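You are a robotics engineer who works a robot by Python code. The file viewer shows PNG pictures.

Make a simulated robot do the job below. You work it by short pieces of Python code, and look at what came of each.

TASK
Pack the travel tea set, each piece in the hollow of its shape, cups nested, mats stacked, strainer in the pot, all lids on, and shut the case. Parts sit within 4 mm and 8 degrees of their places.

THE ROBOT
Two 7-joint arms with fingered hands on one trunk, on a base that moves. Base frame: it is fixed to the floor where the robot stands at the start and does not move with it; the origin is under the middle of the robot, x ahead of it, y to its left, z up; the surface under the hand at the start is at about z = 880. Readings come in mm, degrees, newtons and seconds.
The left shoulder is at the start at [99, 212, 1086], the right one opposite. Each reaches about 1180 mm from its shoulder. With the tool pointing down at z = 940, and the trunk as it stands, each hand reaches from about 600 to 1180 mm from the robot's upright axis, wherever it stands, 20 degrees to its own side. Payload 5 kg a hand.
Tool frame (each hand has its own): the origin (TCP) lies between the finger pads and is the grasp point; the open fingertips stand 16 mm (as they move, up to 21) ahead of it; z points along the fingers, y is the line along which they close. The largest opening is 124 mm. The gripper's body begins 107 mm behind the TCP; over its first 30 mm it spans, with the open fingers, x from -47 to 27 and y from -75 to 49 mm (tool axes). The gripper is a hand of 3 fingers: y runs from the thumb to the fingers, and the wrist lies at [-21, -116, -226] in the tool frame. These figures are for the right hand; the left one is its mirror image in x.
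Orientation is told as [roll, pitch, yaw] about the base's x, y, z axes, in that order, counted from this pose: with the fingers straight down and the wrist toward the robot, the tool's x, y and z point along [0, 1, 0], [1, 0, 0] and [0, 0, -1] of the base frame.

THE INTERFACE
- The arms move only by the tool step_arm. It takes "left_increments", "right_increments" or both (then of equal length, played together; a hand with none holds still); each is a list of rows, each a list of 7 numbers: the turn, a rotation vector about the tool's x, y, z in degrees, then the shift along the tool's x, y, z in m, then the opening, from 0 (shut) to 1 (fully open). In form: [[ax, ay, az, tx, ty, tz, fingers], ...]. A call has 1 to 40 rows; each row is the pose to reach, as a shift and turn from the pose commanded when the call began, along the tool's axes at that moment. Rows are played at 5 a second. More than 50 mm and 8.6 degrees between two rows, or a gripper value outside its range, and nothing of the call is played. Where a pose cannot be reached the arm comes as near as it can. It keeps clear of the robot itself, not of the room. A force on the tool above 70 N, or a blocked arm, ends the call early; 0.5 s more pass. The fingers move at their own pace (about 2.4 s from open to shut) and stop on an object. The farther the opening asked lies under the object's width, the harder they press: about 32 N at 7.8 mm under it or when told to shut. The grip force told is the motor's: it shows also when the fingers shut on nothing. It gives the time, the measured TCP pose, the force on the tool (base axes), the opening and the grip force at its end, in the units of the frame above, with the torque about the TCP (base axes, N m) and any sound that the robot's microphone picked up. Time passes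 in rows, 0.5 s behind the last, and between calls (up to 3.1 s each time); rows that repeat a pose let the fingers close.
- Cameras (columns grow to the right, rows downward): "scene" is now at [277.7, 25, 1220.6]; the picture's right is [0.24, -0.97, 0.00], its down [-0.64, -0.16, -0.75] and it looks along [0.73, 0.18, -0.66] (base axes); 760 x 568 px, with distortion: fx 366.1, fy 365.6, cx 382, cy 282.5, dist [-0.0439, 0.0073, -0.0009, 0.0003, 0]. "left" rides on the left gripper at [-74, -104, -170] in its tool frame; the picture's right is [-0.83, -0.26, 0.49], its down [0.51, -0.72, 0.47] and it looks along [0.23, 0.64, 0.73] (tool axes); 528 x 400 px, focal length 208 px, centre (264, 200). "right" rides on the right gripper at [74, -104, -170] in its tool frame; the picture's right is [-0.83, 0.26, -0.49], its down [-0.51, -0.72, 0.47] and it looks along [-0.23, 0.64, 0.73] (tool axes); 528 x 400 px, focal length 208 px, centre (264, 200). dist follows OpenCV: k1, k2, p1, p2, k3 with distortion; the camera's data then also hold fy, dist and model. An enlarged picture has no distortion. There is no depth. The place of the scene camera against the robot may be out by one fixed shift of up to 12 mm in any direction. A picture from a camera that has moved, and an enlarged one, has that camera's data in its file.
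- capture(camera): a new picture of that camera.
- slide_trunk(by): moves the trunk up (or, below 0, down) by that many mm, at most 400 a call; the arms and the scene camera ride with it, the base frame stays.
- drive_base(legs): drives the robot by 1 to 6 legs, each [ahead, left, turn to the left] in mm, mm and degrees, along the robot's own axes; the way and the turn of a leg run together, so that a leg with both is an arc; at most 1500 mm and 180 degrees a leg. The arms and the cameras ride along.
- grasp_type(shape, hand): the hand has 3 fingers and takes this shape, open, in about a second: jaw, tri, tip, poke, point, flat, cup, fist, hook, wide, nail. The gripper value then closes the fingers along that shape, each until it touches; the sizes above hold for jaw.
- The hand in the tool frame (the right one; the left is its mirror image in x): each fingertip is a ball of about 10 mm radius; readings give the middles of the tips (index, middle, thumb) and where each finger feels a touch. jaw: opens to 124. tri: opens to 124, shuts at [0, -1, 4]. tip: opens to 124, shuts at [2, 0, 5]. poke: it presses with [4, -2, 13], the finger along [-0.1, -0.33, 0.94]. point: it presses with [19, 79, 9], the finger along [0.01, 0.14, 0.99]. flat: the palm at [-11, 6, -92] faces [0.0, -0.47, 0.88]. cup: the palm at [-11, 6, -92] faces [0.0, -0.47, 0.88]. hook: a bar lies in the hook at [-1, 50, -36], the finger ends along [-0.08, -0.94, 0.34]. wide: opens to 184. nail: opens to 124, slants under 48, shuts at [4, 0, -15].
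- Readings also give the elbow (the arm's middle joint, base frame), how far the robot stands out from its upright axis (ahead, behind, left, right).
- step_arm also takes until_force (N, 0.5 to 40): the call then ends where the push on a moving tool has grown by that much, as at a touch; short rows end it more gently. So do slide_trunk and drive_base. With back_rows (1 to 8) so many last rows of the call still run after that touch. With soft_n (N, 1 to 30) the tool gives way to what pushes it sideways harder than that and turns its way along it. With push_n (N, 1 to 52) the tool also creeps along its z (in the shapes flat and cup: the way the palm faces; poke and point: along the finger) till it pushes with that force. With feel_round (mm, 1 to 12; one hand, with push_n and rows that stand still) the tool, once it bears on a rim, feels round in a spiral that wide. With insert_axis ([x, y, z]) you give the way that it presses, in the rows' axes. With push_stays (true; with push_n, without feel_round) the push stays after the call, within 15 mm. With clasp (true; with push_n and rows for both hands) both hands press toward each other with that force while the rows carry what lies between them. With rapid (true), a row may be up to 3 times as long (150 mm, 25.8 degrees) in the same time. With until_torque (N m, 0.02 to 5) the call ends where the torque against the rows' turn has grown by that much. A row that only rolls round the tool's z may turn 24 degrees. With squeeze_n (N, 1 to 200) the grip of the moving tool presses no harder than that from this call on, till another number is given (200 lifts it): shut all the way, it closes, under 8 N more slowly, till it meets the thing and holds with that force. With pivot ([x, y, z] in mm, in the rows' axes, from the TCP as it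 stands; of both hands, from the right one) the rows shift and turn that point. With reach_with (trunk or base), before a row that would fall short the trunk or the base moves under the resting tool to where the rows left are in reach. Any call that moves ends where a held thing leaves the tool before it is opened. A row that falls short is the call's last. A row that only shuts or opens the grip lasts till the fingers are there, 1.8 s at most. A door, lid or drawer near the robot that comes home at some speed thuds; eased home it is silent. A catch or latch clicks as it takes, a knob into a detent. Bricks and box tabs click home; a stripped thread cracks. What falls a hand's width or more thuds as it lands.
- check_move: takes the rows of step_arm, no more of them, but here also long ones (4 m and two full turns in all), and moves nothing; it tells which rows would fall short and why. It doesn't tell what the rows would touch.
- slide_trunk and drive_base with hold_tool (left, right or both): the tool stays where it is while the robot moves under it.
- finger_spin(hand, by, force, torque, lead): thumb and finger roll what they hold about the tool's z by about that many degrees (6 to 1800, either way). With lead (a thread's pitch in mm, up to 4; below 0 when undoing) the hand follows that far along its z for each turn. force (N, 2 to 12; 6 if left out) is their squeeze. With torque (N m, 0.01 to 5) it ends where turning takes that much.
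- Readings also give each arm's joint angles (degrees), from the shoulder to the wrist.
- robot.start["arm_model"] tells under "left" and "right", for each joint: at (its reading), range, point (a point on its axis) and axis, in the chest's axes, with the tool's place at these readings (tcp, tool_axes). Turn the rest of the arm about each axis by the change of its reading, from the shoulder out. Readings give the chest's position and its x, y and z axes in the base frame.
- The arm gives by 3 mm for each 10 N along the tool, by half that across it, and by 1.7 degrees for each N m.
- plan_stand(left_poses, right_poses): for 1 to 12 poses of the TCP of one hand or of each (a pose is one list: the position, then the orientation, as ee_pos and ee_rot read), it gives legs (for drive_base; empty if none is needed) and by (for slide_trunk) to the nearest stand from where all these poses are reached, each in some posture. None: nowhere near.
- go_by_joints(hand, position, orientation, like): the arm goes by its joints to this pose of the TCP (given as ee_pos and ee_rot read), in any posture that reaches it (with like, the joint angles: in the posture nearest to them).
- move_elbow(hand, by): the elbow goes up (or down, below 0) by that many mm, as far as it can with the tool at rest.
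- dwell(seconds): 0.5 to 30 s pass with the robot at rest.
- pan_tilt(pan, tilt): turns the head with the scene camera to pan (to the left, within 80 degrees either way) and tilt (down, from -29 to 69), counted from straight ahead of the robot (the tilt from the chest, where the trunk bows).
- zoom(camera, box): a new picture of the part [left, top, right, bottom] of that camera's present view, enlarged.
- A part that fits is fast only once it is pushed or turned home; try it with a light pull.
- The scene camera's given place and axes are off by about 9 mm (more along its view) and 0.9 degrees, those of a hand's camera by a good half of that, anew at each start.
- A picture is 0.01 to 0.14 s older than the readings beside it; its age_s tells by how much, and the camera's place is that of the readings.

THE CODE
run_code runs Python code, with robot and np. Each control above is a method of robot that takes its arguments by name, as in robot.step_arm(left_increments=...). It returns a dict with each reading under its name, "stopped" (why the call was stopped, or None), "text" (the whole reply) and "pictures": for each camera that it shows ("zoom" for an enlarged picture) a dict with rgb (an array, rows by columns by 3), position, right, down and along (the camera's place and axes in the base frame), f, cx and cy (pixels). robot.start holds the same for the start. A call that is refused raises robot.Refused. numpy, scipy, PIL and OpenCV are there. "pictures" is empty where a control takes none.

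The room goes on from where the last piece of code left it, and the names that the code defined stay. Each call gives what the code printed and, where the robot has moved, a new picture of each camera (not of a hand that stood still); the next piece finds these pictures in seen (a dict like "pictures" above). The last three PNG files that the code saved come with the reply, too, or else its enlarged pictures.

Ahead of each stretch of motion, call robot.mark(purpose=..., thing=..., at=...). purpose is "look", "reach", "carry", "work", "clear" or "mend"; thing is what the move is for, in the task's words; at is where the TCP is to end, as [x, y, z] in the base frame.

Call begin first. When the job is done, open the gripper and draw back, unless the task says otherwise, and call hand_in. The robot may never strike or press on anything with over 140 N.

Request:
begin()

```text
The code runs in /workdir/runs/start0.
time: 0.0
left_ee_pos: [613.6, 362.6, 1208.1]
left_ee_rot: [0.0, -0.1, 0.1]
left_ft_force: [0.8, -0.7, 1.1]
left_wrist_torque: [0.02, 0.01, 0.0]
left_gripper_width: 123.9
left_grasp_force: 0.1
left_shape: jaw
left_fingertips: [[-9.0, 71.2, 4.5], [16.5, 71.7, 5.6], [-0.4, -71.5, 2.4]]
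left_joint angles: [120.3, 61.3, -31.3, 114.9, 79.6, -115.2, 41.2]
left_elbow: [349.6, 620.4, 1091.5]
right_ee_pos: [673.2, -165.0, 1202.6]
right_ee_rot: [0.0, 0.1, -0.1]
right_ft_force: [0.6, 0.5, 0.6]
right_wrist_torque: [0.0, -0.01, 0.01]
right_gripper_width: 123.8
right_grasp_force: 0.1
right_shape: jaw
right_fingertips: [[10.1, 70.5, 4.1], [-16.0, 71.7, 4.8], [0.0, -72.3, 1.9]]
right_joint angles: [130.6, 41.8, -48.2, 112.3, 73.4, -115.2, 58.0]
right_elbow: [466.3, -509.0, 1138.4]
trunk travel left (down, up): [-275.0, 288.0]
robot x, y, heading: [-0.3, 1.5, -0.1]
stands out: [769.0, 297.0, 718.0, 605.0]
chest position: [82.0, 0.5, 1097.6]
chest axes: [[0.8074, 0.0, -0.59], [0.0, 1.0, 0.0], [0.59, 0.0, 0.8074]]
head pan, tilt: [14.1, 41.1]
at 0 s; pictures: scene, right, left
```

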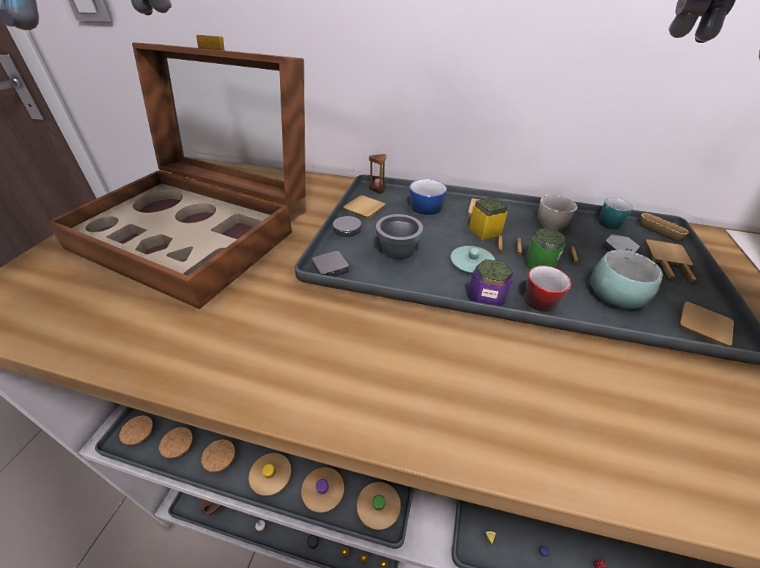

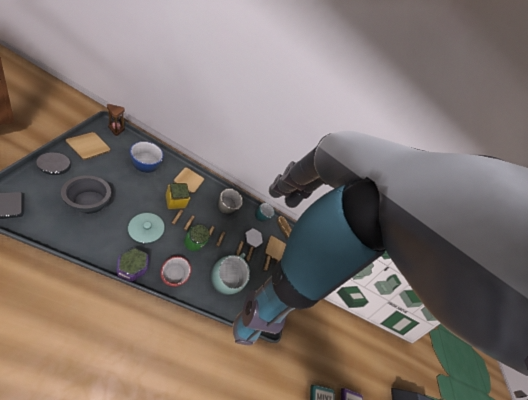

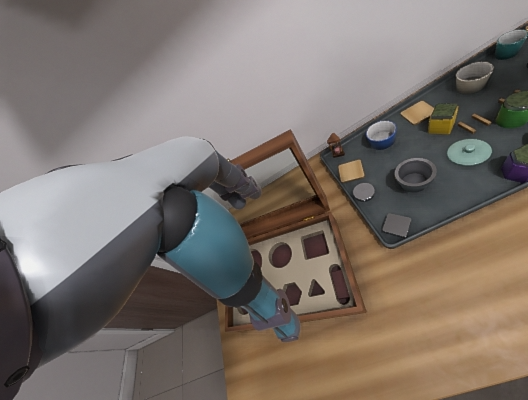

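```python
import pickle, json
from PIL import Image
print(robot.start.keys())
for k,v in robot.start['pictures'].items():
    print(k,{a:b for a,b in v.items() if a!='rgb'})
print(robot.start['arm_model'])
Z={}
def zoom(name,cam,box):
    r=robot.zoom(camera=cam,box=box)
    p=r['pictures']['zoom']
    Z[name]=p
    Image.fromarray(p['rgb']).save(name+'.png')
    print(name,p['rgb'].shape,{a:b for a,b in p.items() if a!='rgb'})
    return p
zoom('z_case','scene',[40,130,310,330])
zoom('z_tl','scene',[290,140,530,320])
zoom('z_tr','scene',[520,170,760,350])
```

```text
dict_keys(['stopped', 'text', 'time', 'left_ee_pos', 'left_ee_rot', 'left_ft_force', 'left_wrist_torque', 'left_gripper_width', 'left_grasp_force', 'left_shape', 'left_fingertips', 'left_joint angles', 'left_elbow', 'right_ee_pos', 'right_ee_rot', 'right_ft_force', 'right_wrist_torque', 'right_gripper_width', 'right_grasp_force', 'right_shape', 'right_fingertips', 'right_joint angles', 'right_elbow', 'trunk travel left (down, up)', 'robot x, y, heading', 'stands out', 'chest position', 'chest axes', 'head pan, tilt', 'pictures', 'arm_model'])
scene {'position': array([ 277.7,   25. , 1220.6]), 'right': array([ 0.2431, -0.97  ,  0.    ]), 'down': array([-0.6382, -0.16  , -0.7531]), 'along': array([ 0.7305,  0.1831, -0.6579]), 'f': 366.1, 'cx': 382.0, 'cy': 282.5, 'fy': 365.6, 'dist': array([-0.0439,  0.0073, -0.0009,  0.0003,  0.    ]), 'model': 'radial', 'age_s': 0.042}
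right {'position': array([ 571.4,  -91. , 1372.7]), 'right': array([ 0.262 , -0.8313,  0.49  ]), 'down': array([-0.7233, -0.5054, -0.4706]), 'along': array([ 0.6389, -0.2311, -0.7337]), 'f': 207.6, 'cx': 264.0, 'cy': 200.0, 'age_s': 0.036}
left {'position': array([ 511. ,  288.8, 1379.1]), 'right': array([-0.2614, -0.8301, -0.4925]), 'down': array([-0.7219,  0.5069, -0.471 ]), 'along': array([ 0.6406,  0.2325, -0.7318]), 'f': 207.6, 'cx': 264.0, 'cy': 200.0, 'age_s': 0.025}
{'left': {'at': [120.34, 61.25, -31.31, 114.92, 79.61, -115.17, 41.2], 'range': [[-66.0, 170.0], [-23.0, 147.0], [-147.0, 147.0], [2.0, 144.0], [-164.0, 164.0], [-115.0, 115.0], [-172.0, 172.0]], 'point': [[20.0, 127.9, 0.0], [20.0, 211.7, 0.0], [79.6, 337.6, 34.9], [217.2, 622.2, 150.9], [200.5, 562.7, 283.0], [137.6, 383.7, 515.8], [190.2, 383.7, 499.8]], 'axis': [[0.0, -1.0, 0.0], [-0.5051, 0.0, 0.8631], [-0.4151, -0.8768, -0.2429], [0.909, -0.4109, -0.0702], [0.2096, 0.5961, -0.7751], [-0.1905, -0.7526, -0.6303], [-0.9571, -0.0003, 0.2896]], 'slides': [False, False, False, False, False, False, False], 'tcp': [364.1, 362.4, 402.0], 'tool_axes': [[-0.0003, 1.0, -0.0002], [0.8073, 0.0004, 0.5901], [0.5901, 0.0, -0.8073]]}, 'right': {'at': [130.63, 41.8, -48.19, 112.27, 73.39, -115.17, 57.95], 'range': [[-66.0, 170.0], [-23.0, 147.0], [-147.0, 147.0], [2.0, 144.0], [-164.0, 164.0], [-115.0, 115.0], [-172.0, 172.0]], 'point': [[20.0, -128.0, 0.0], [20.0, -211.7, 0.0], [101.2, -307.4, 69.7], [288.6, -510.6, 262.0], [268.9, -416.9, 371.9], [188.6, -186.6, 547.2], [241.3, -186.6, 531.2]], 'axis': [[0.0, -1.0, 0.0], [0.6512, 0.0, -0.7589], [0.5657, -0.6665, 0.4855], [-0.8226, -0.4969, 0.2763], [-0.2672, 0.7668, 0.5836], [0.2458, -0.5314, 0.8107], [0.9569, -0.0002, -0.2903]], 'slides': [False, False, False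, False, False, False, False], 'tcp': [415.1, -165.3, 433.3], 'tool_axes': [[0.0005, 1.0, 0.0008], [0.8077, -0.0009, 0.5895], [0.5895, 0.0004, -0.8077]]}}
z_case (568, 760, 3) {'position': array([ 277.7,   25. , 1220.6]), 'right': array([ 0.2431, -0.97  ,  0.    ]), 'down': array([-0.6382, -0.16  , -0.7531]), 'along': array([ 0.7305,  0.1831, -0.6579]), 'f': 978.5, 'cx': 952.9, 'cy': 429.8, 'age_s': 0.042}
z_tl (568, 760, 3) {'position': array([ 277.7,   25. , 1220.6]), 'right': array([ 0.2431, -0.97  ,  0.    ]), 'down': array([-0.6382, -0.16  , -0.7531]), 'along': array([ 0.7305,  0.1831, -0.6579]), 'f': 1141.8, 'cx': 291.0, 'cy': 450.2, 'age_s': 0.042}
z_tr (568, 760, 3) {'position': array([ 277.7,   25. , 1220.6]), 'right': array([ 0.2431, -0.97  ,  0.    ]), 'down': array([-0.6382, -0.16  , -0.7531]), 'along': array([ 0.7305,  0.1831, -0.6579]), 'f': 1087.3, 'cx': -412.3, 'cy': 352.8, 'age_s': 0.042}
at 0 s; pictures: z_case.png, z_tl.png, z_tr.png
```

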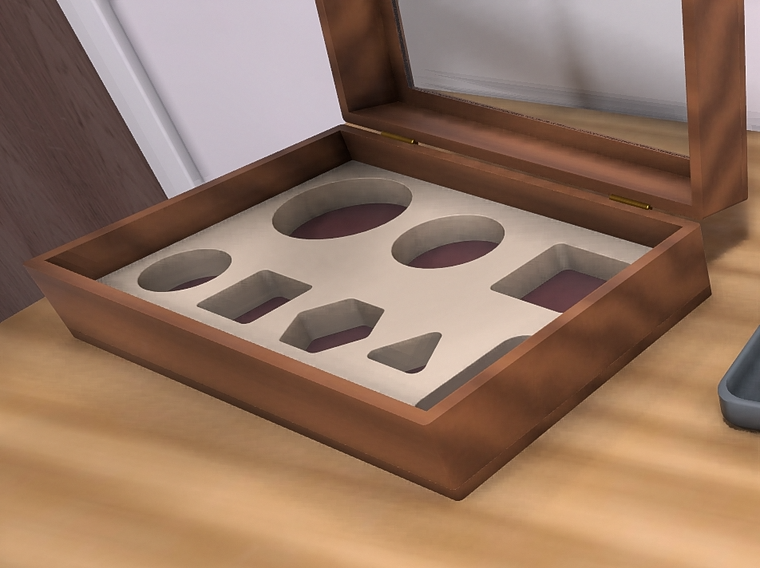

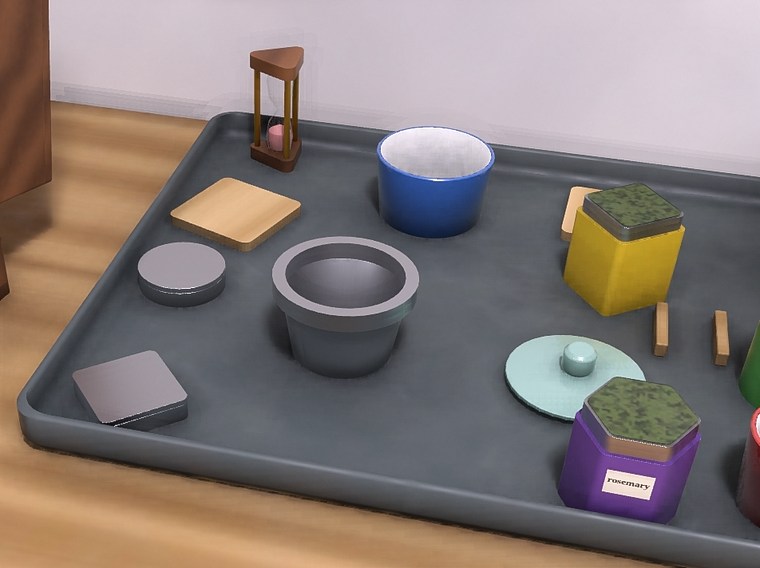

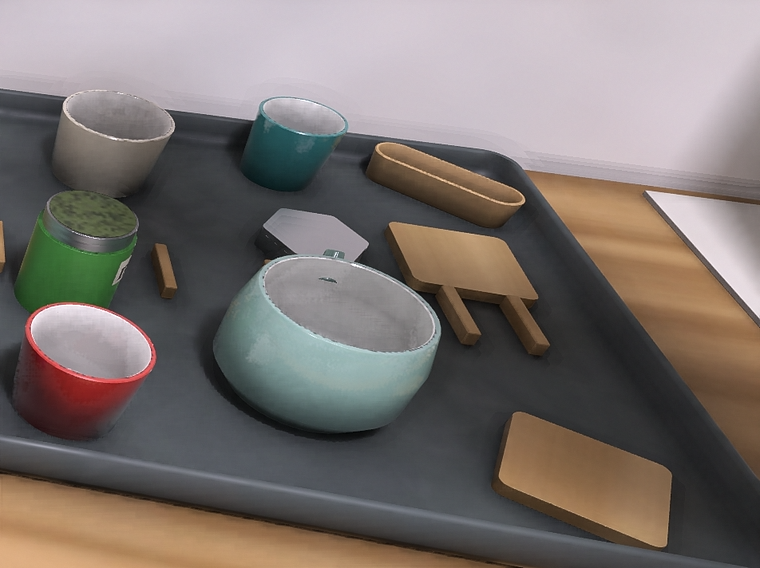

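```python
zoom('a1','left',[200,190,390,340])
zoom('a2','right',[130,160,330,310])
zoom('a3','right',[0,90,200,240])
```

```text
a1 (400, 528, 3) {'position': array([ 511. ,  288.8, 1379.1]), 'right': array([-0.2614, -0.8301, -0.4925]), 'down': array([-0.7219,  0.5069, -0.471 ]), 'along': array([ 0.6406,  0.2325, -0.7318]), 'f': 553.5, 'cx': 181.3, 'cy': 26.7, 'age_s': 0.025}
a2 (400, 528, 3) {'position': array([ 571.4,  -91. , 1372.7]), 'right': array([ 0.262 , -0.8313,  0.49  ]), 'down': array([-0.7233, -0.5054, -0.4706]), 'along': array([ 0.6389, -0.2311, -0.7337]), 'f': 548.0, 'cx': 353.8, 'cy': 107.6, 'age_s': 0.036}
a3 (400, 528, 3) {'position': array([ 571.4,  -91. , 1372.7]), 'right': array([ 0.262 , -0.8313,  0.49  ]), 'down': array([-0.7233, -0.5054, -0.4706]), 'along': array([ 0.6389, -0.2311, -0.7337]), 'f': 548.0, 'cx': 697.0, 'cy': 292.4, 'age_s': 0.036}
at 0 s; pictures: a1.png, a2.png, a3.png
```

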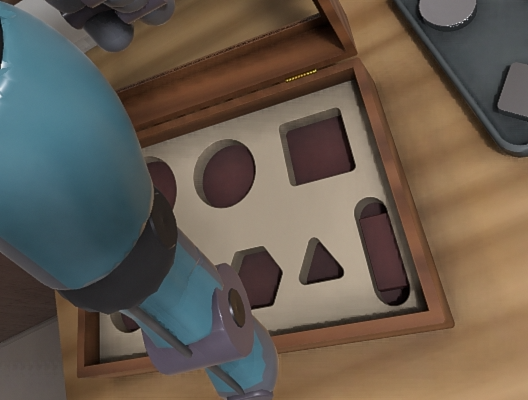

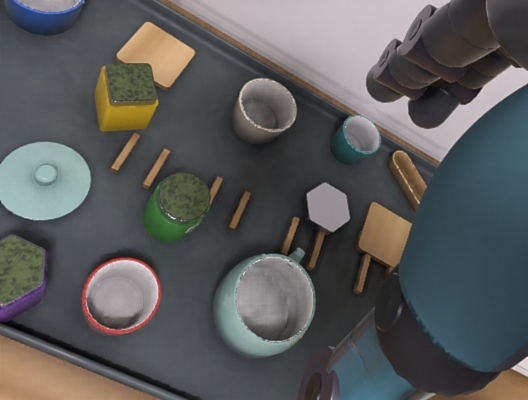

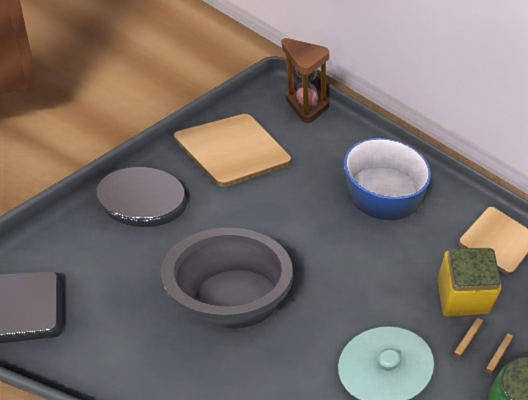

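```python
zoom('b1','scene',[440,185,580,290])
zoom('b2','scene',[570,185,710,290])
zoom('b3','left',[320,20,528,260])
```

```text
b1 (568, 760, 3) {'position': array([ 277.7,   25. , 1220.6]), 'right': array([ 0.2431, -0.97  ,  0.    ]), 'down': array([-0.6382, -0.16  , -0.7531]), 'along': array([ 0.7305,  0.1831, -0.6579]), 'f': 1947.0, 'cx': -308.7, 'cy': 526.6, 'age_s': 0.042}
b2 (568, 760, 3) {'position': array([ 277.7,   25. , 1220.6]), 'right': array([ 0.2431, -0.97  ,  0.    ]), 'down': array([-0.6382, -0.16  , -0.7531]), 'along': array([ 0.7305,  0.1831, -0.6579]), 'f': 1864.2, 'cx': -967.9, 'cy': 520.1, 'age_s': 0.042}
b3 (400, 528, 3) {'position': array([ 511. ,  288.8, 1379.1]), 'right': array([-0.2614, -0.8301, -0.4925]), 'down': array([-0.7219,  0.5069, -0.471 ]), 'along': array([ 0.6406,  0.2325, -0.7318]), 'f': 346.0, 'cx': 88.0, 'cy': 300.0, 'age_s': 0.025}
at 0 s; pictures: b1.png, b2.png, b3.png
```

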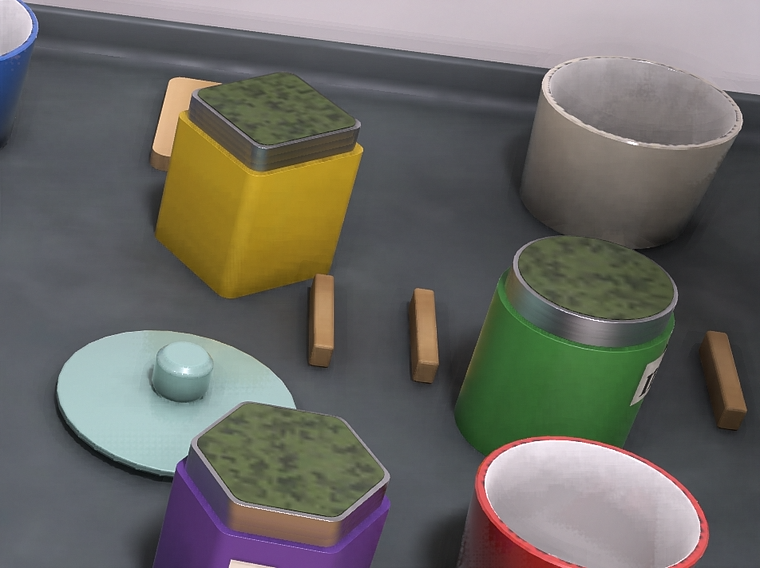

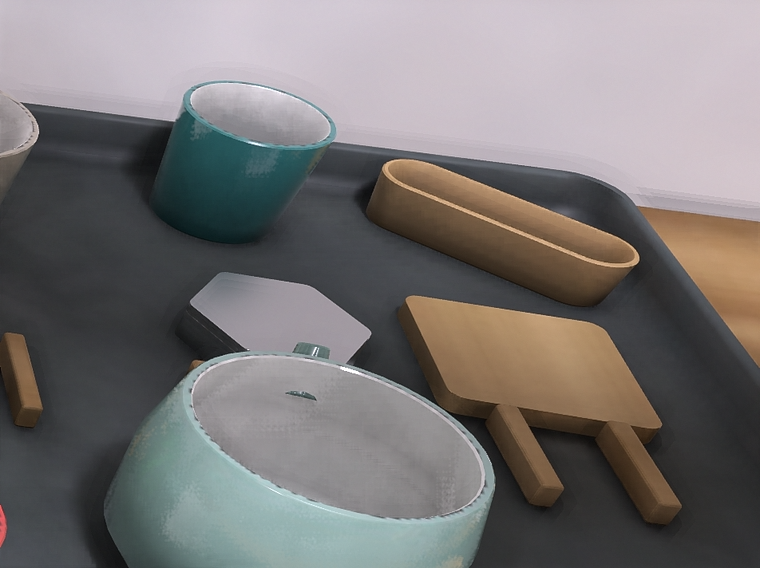

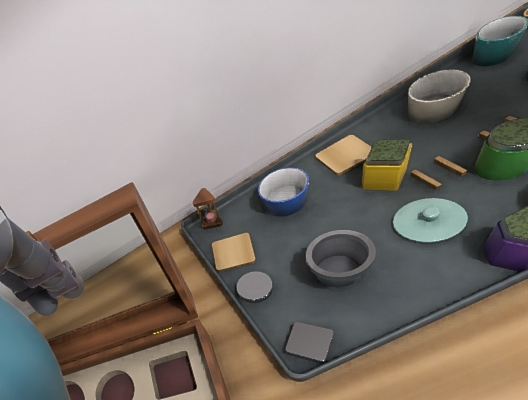

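```python
import time, os, cv2
print(os.getcwd())
lib = r'''
import numpy as np, cv2, pickle, time
from PIL import Image, ImageDraw
from scipy.spatial.transform import Rotation as Rot
from scipy.optimize import least_squares
R0=np.array([[0,1,0],[1,0,0],[0,0,-1.]]).T
def rpy2R(rpy): return Rot.from_euler('xyz',rpy,degrees=True).as_matrix()@R0
def R2rpy(R): return Rot.from_matrix(R@R0.T).as_euler('xyz',degrees=True)
def camR(p):
    M=np.array([p['right'],p['down'],p['along']]).T
    U,S,Vt=np.linalg.svd(M); return U@Vt
def mosaic(cam,box,k=4):
    # stitched pinhole picture of box at about k times
    W,H=(760,568) if cam=='scene' else (528,400)
    tw,th=W/k,H/k
    l,t,r,b=box
    nx=max(1,int(np.ceil((r-l-tw*0.1)/(tw*0.9)))); ny=max(1,int(np.ceil((b-t-th*0.1)/(th*0.9))))
    xs=np.linspace(l,r-tw,nx) if nx>1 else [(l+r-tw)/2]
    ys=np.linspace(t,b-th,ny) if ny>1 else [(t+b-th)/2]
    tiles=[]
    for y in ys:
        for x in xs:
            x=min(max(0,x),W-tw); y=min(max(0,y),H-th)
            tiles.append(robot.zoom(camera=cam,box=[int(x),int(y),int(x+tw),int(y+th)])['pictures']['zoom'])
    F=(366. if cam=='scene' else 207.6)*k
    u0=min((0-p['cx'])/p['f'] for p in tiles); u1=max((W-p['cx'])/p['f'] for p in tiles)
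    v0=min((0-p['cy'])/p['f'] for p in tiles); v1=max((H-p['cy'])/p['f'] for p in tiles)
    cx=-u0*F; cy=-v0*F; w=int((u1-u0)*F); h=int((v1-v0)*F)
    acc=np.zeros((h,w,3),np.float32); ws=np.zeros((h,w),np.float32)
    wy=np.minimum(np.arange(H),np.arange(H)[::-1]); wx=np.minimum(np.arange(W),np.arange(W)[::-1])
    wt=np.minimum(np.minimum(wy[:,None],wx[None,:]),30).astype(np.float32)
    for p in tiles:
        s=F/p['f']
        # pixel centres at +0.5
        M=np.array([[s,0,cx-0.5+s*(0.5-p['cx'])],[0,s,cy-0.5+s*(0.5-p['cy'])]])
        im=cv2.warpAffine(p['rgb'].astype(np.float32),M,(w,h),flags=cv2.INTER_CUBIC,borderMode=cv2.BORDER_REPLICATE)
        ww=cv2.warpAffine(wt,M,(w,h))
        acc+=im*ww[...,None]; ws+=ww
    rgb=np.clip(acc/np.maximum(ws,1e-6)[...,None],0,255).astype(np.uint8)
    q={a:tiles[0][a] for a in ('position','right','down','along')}
    q.update(rgb=rgb,f=F,cx=cx,cy=cy,cam=cam)
    return q
'''
open('lib1.py','w').write(lib); exec(lib)
V={}
t=time.time()
V['s0']=mosaic('scene',[40,20,760,370],5); print(time.time()-t, V['s0']['rgb'].shape)
V['l0']=mosaic('left',[205,20,528,345],5); print(time.time()-t, V['l0']['rgb'].shape)
V['r0']=mosaic('right',[0,90,340,350],5); print(time.time()-t, V['r0']['rgb'].shape)
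for k in V: Image.fromarray(V[k]['rgb']).save(k+'.png')
pickle.dump(V,open('V.pkl','wb'))
```

```text
/workdir/runs/start0
32.63850712776184 (1857, 3792, 3)
43.89219951629639 (1626, 1616, 3)
53.49176788330078 (1301, 1700, 3)
at 0 s; pictures: l0.png, r0.png
```

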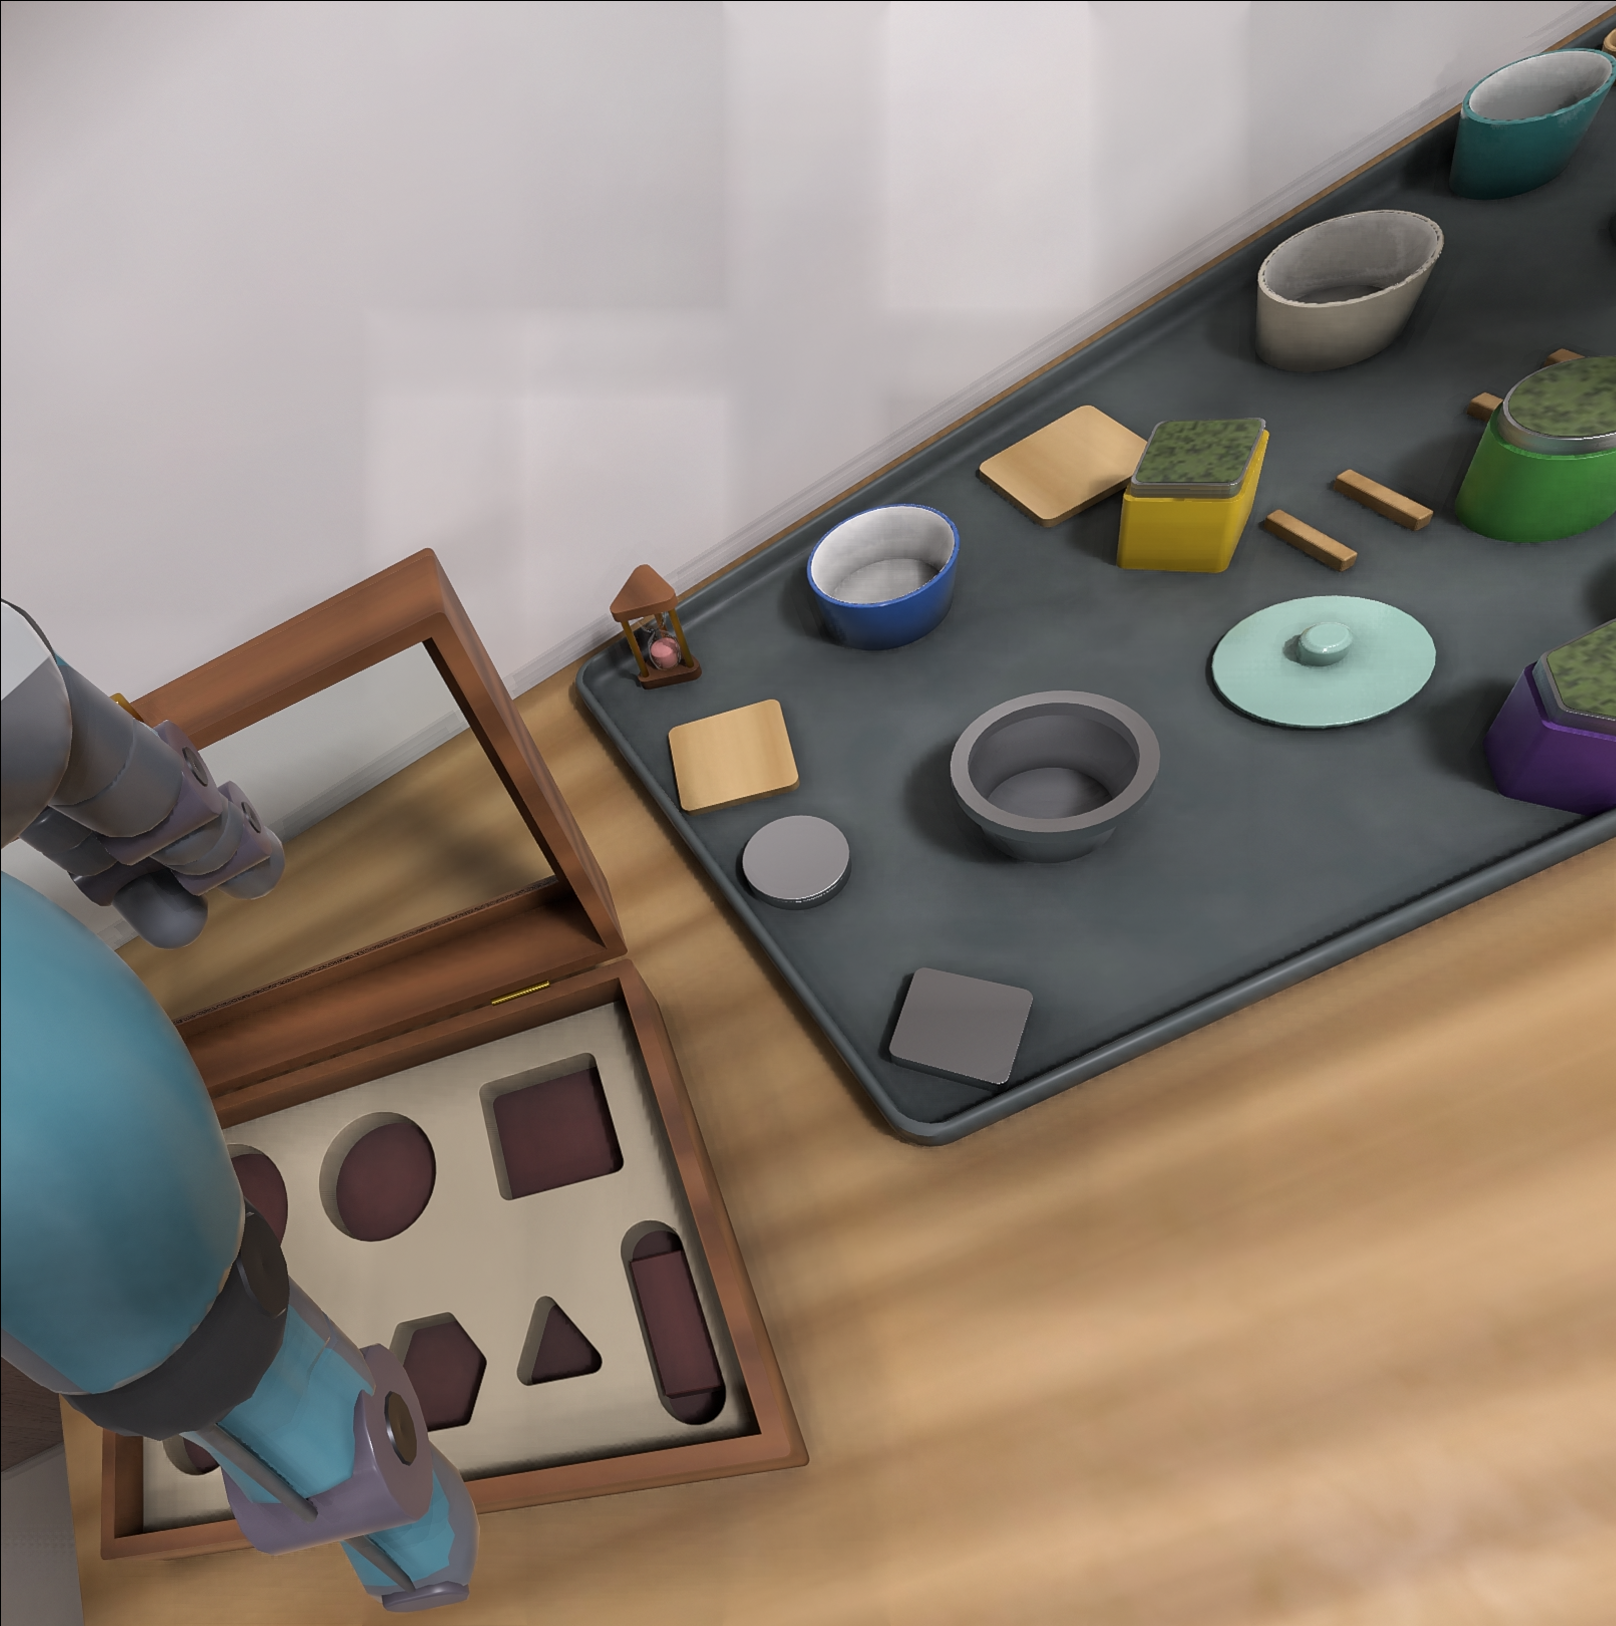

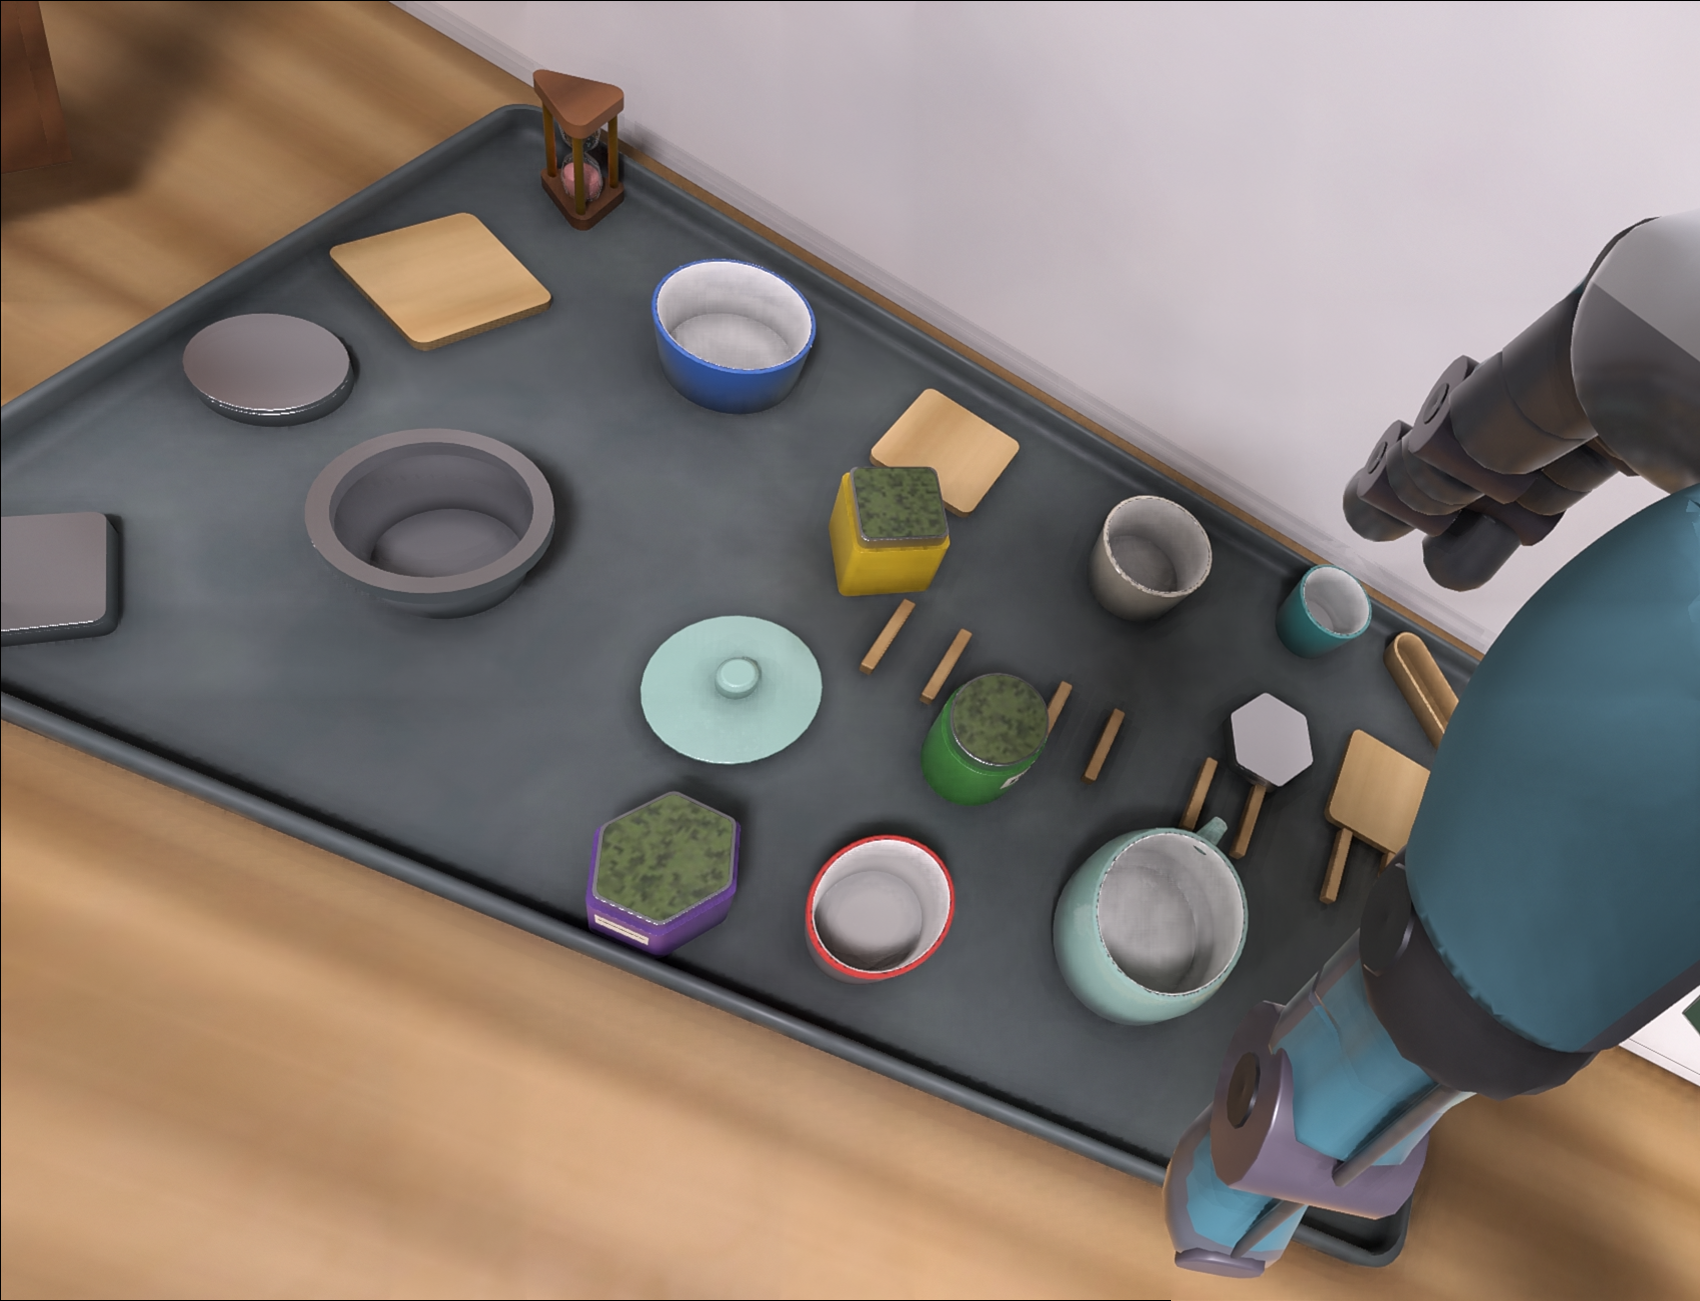

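```python
im=V['s0']['rgb']
Image.fromarray(im[0:1700,0:1600]).save('c1.png')
Image.fromarray(im[600:1700,1300:2700]).save('c2.png')
Image.fromarray(im[800:1857,2400:3792]).save('c3.png')
for k in V: print(k,V[k]['f'],V[k]['cx'],V[k]['cy'])
```

```text
s0 1830.0 1799.1388589881592 1387.7352799227801
l0 1038.0 296.52856729935445 900.9587000677046
r0 1038.0 1320.1271798824548 550.8759067608087
at 0 s; pictures: c1.png, c2.png, c3.png
```

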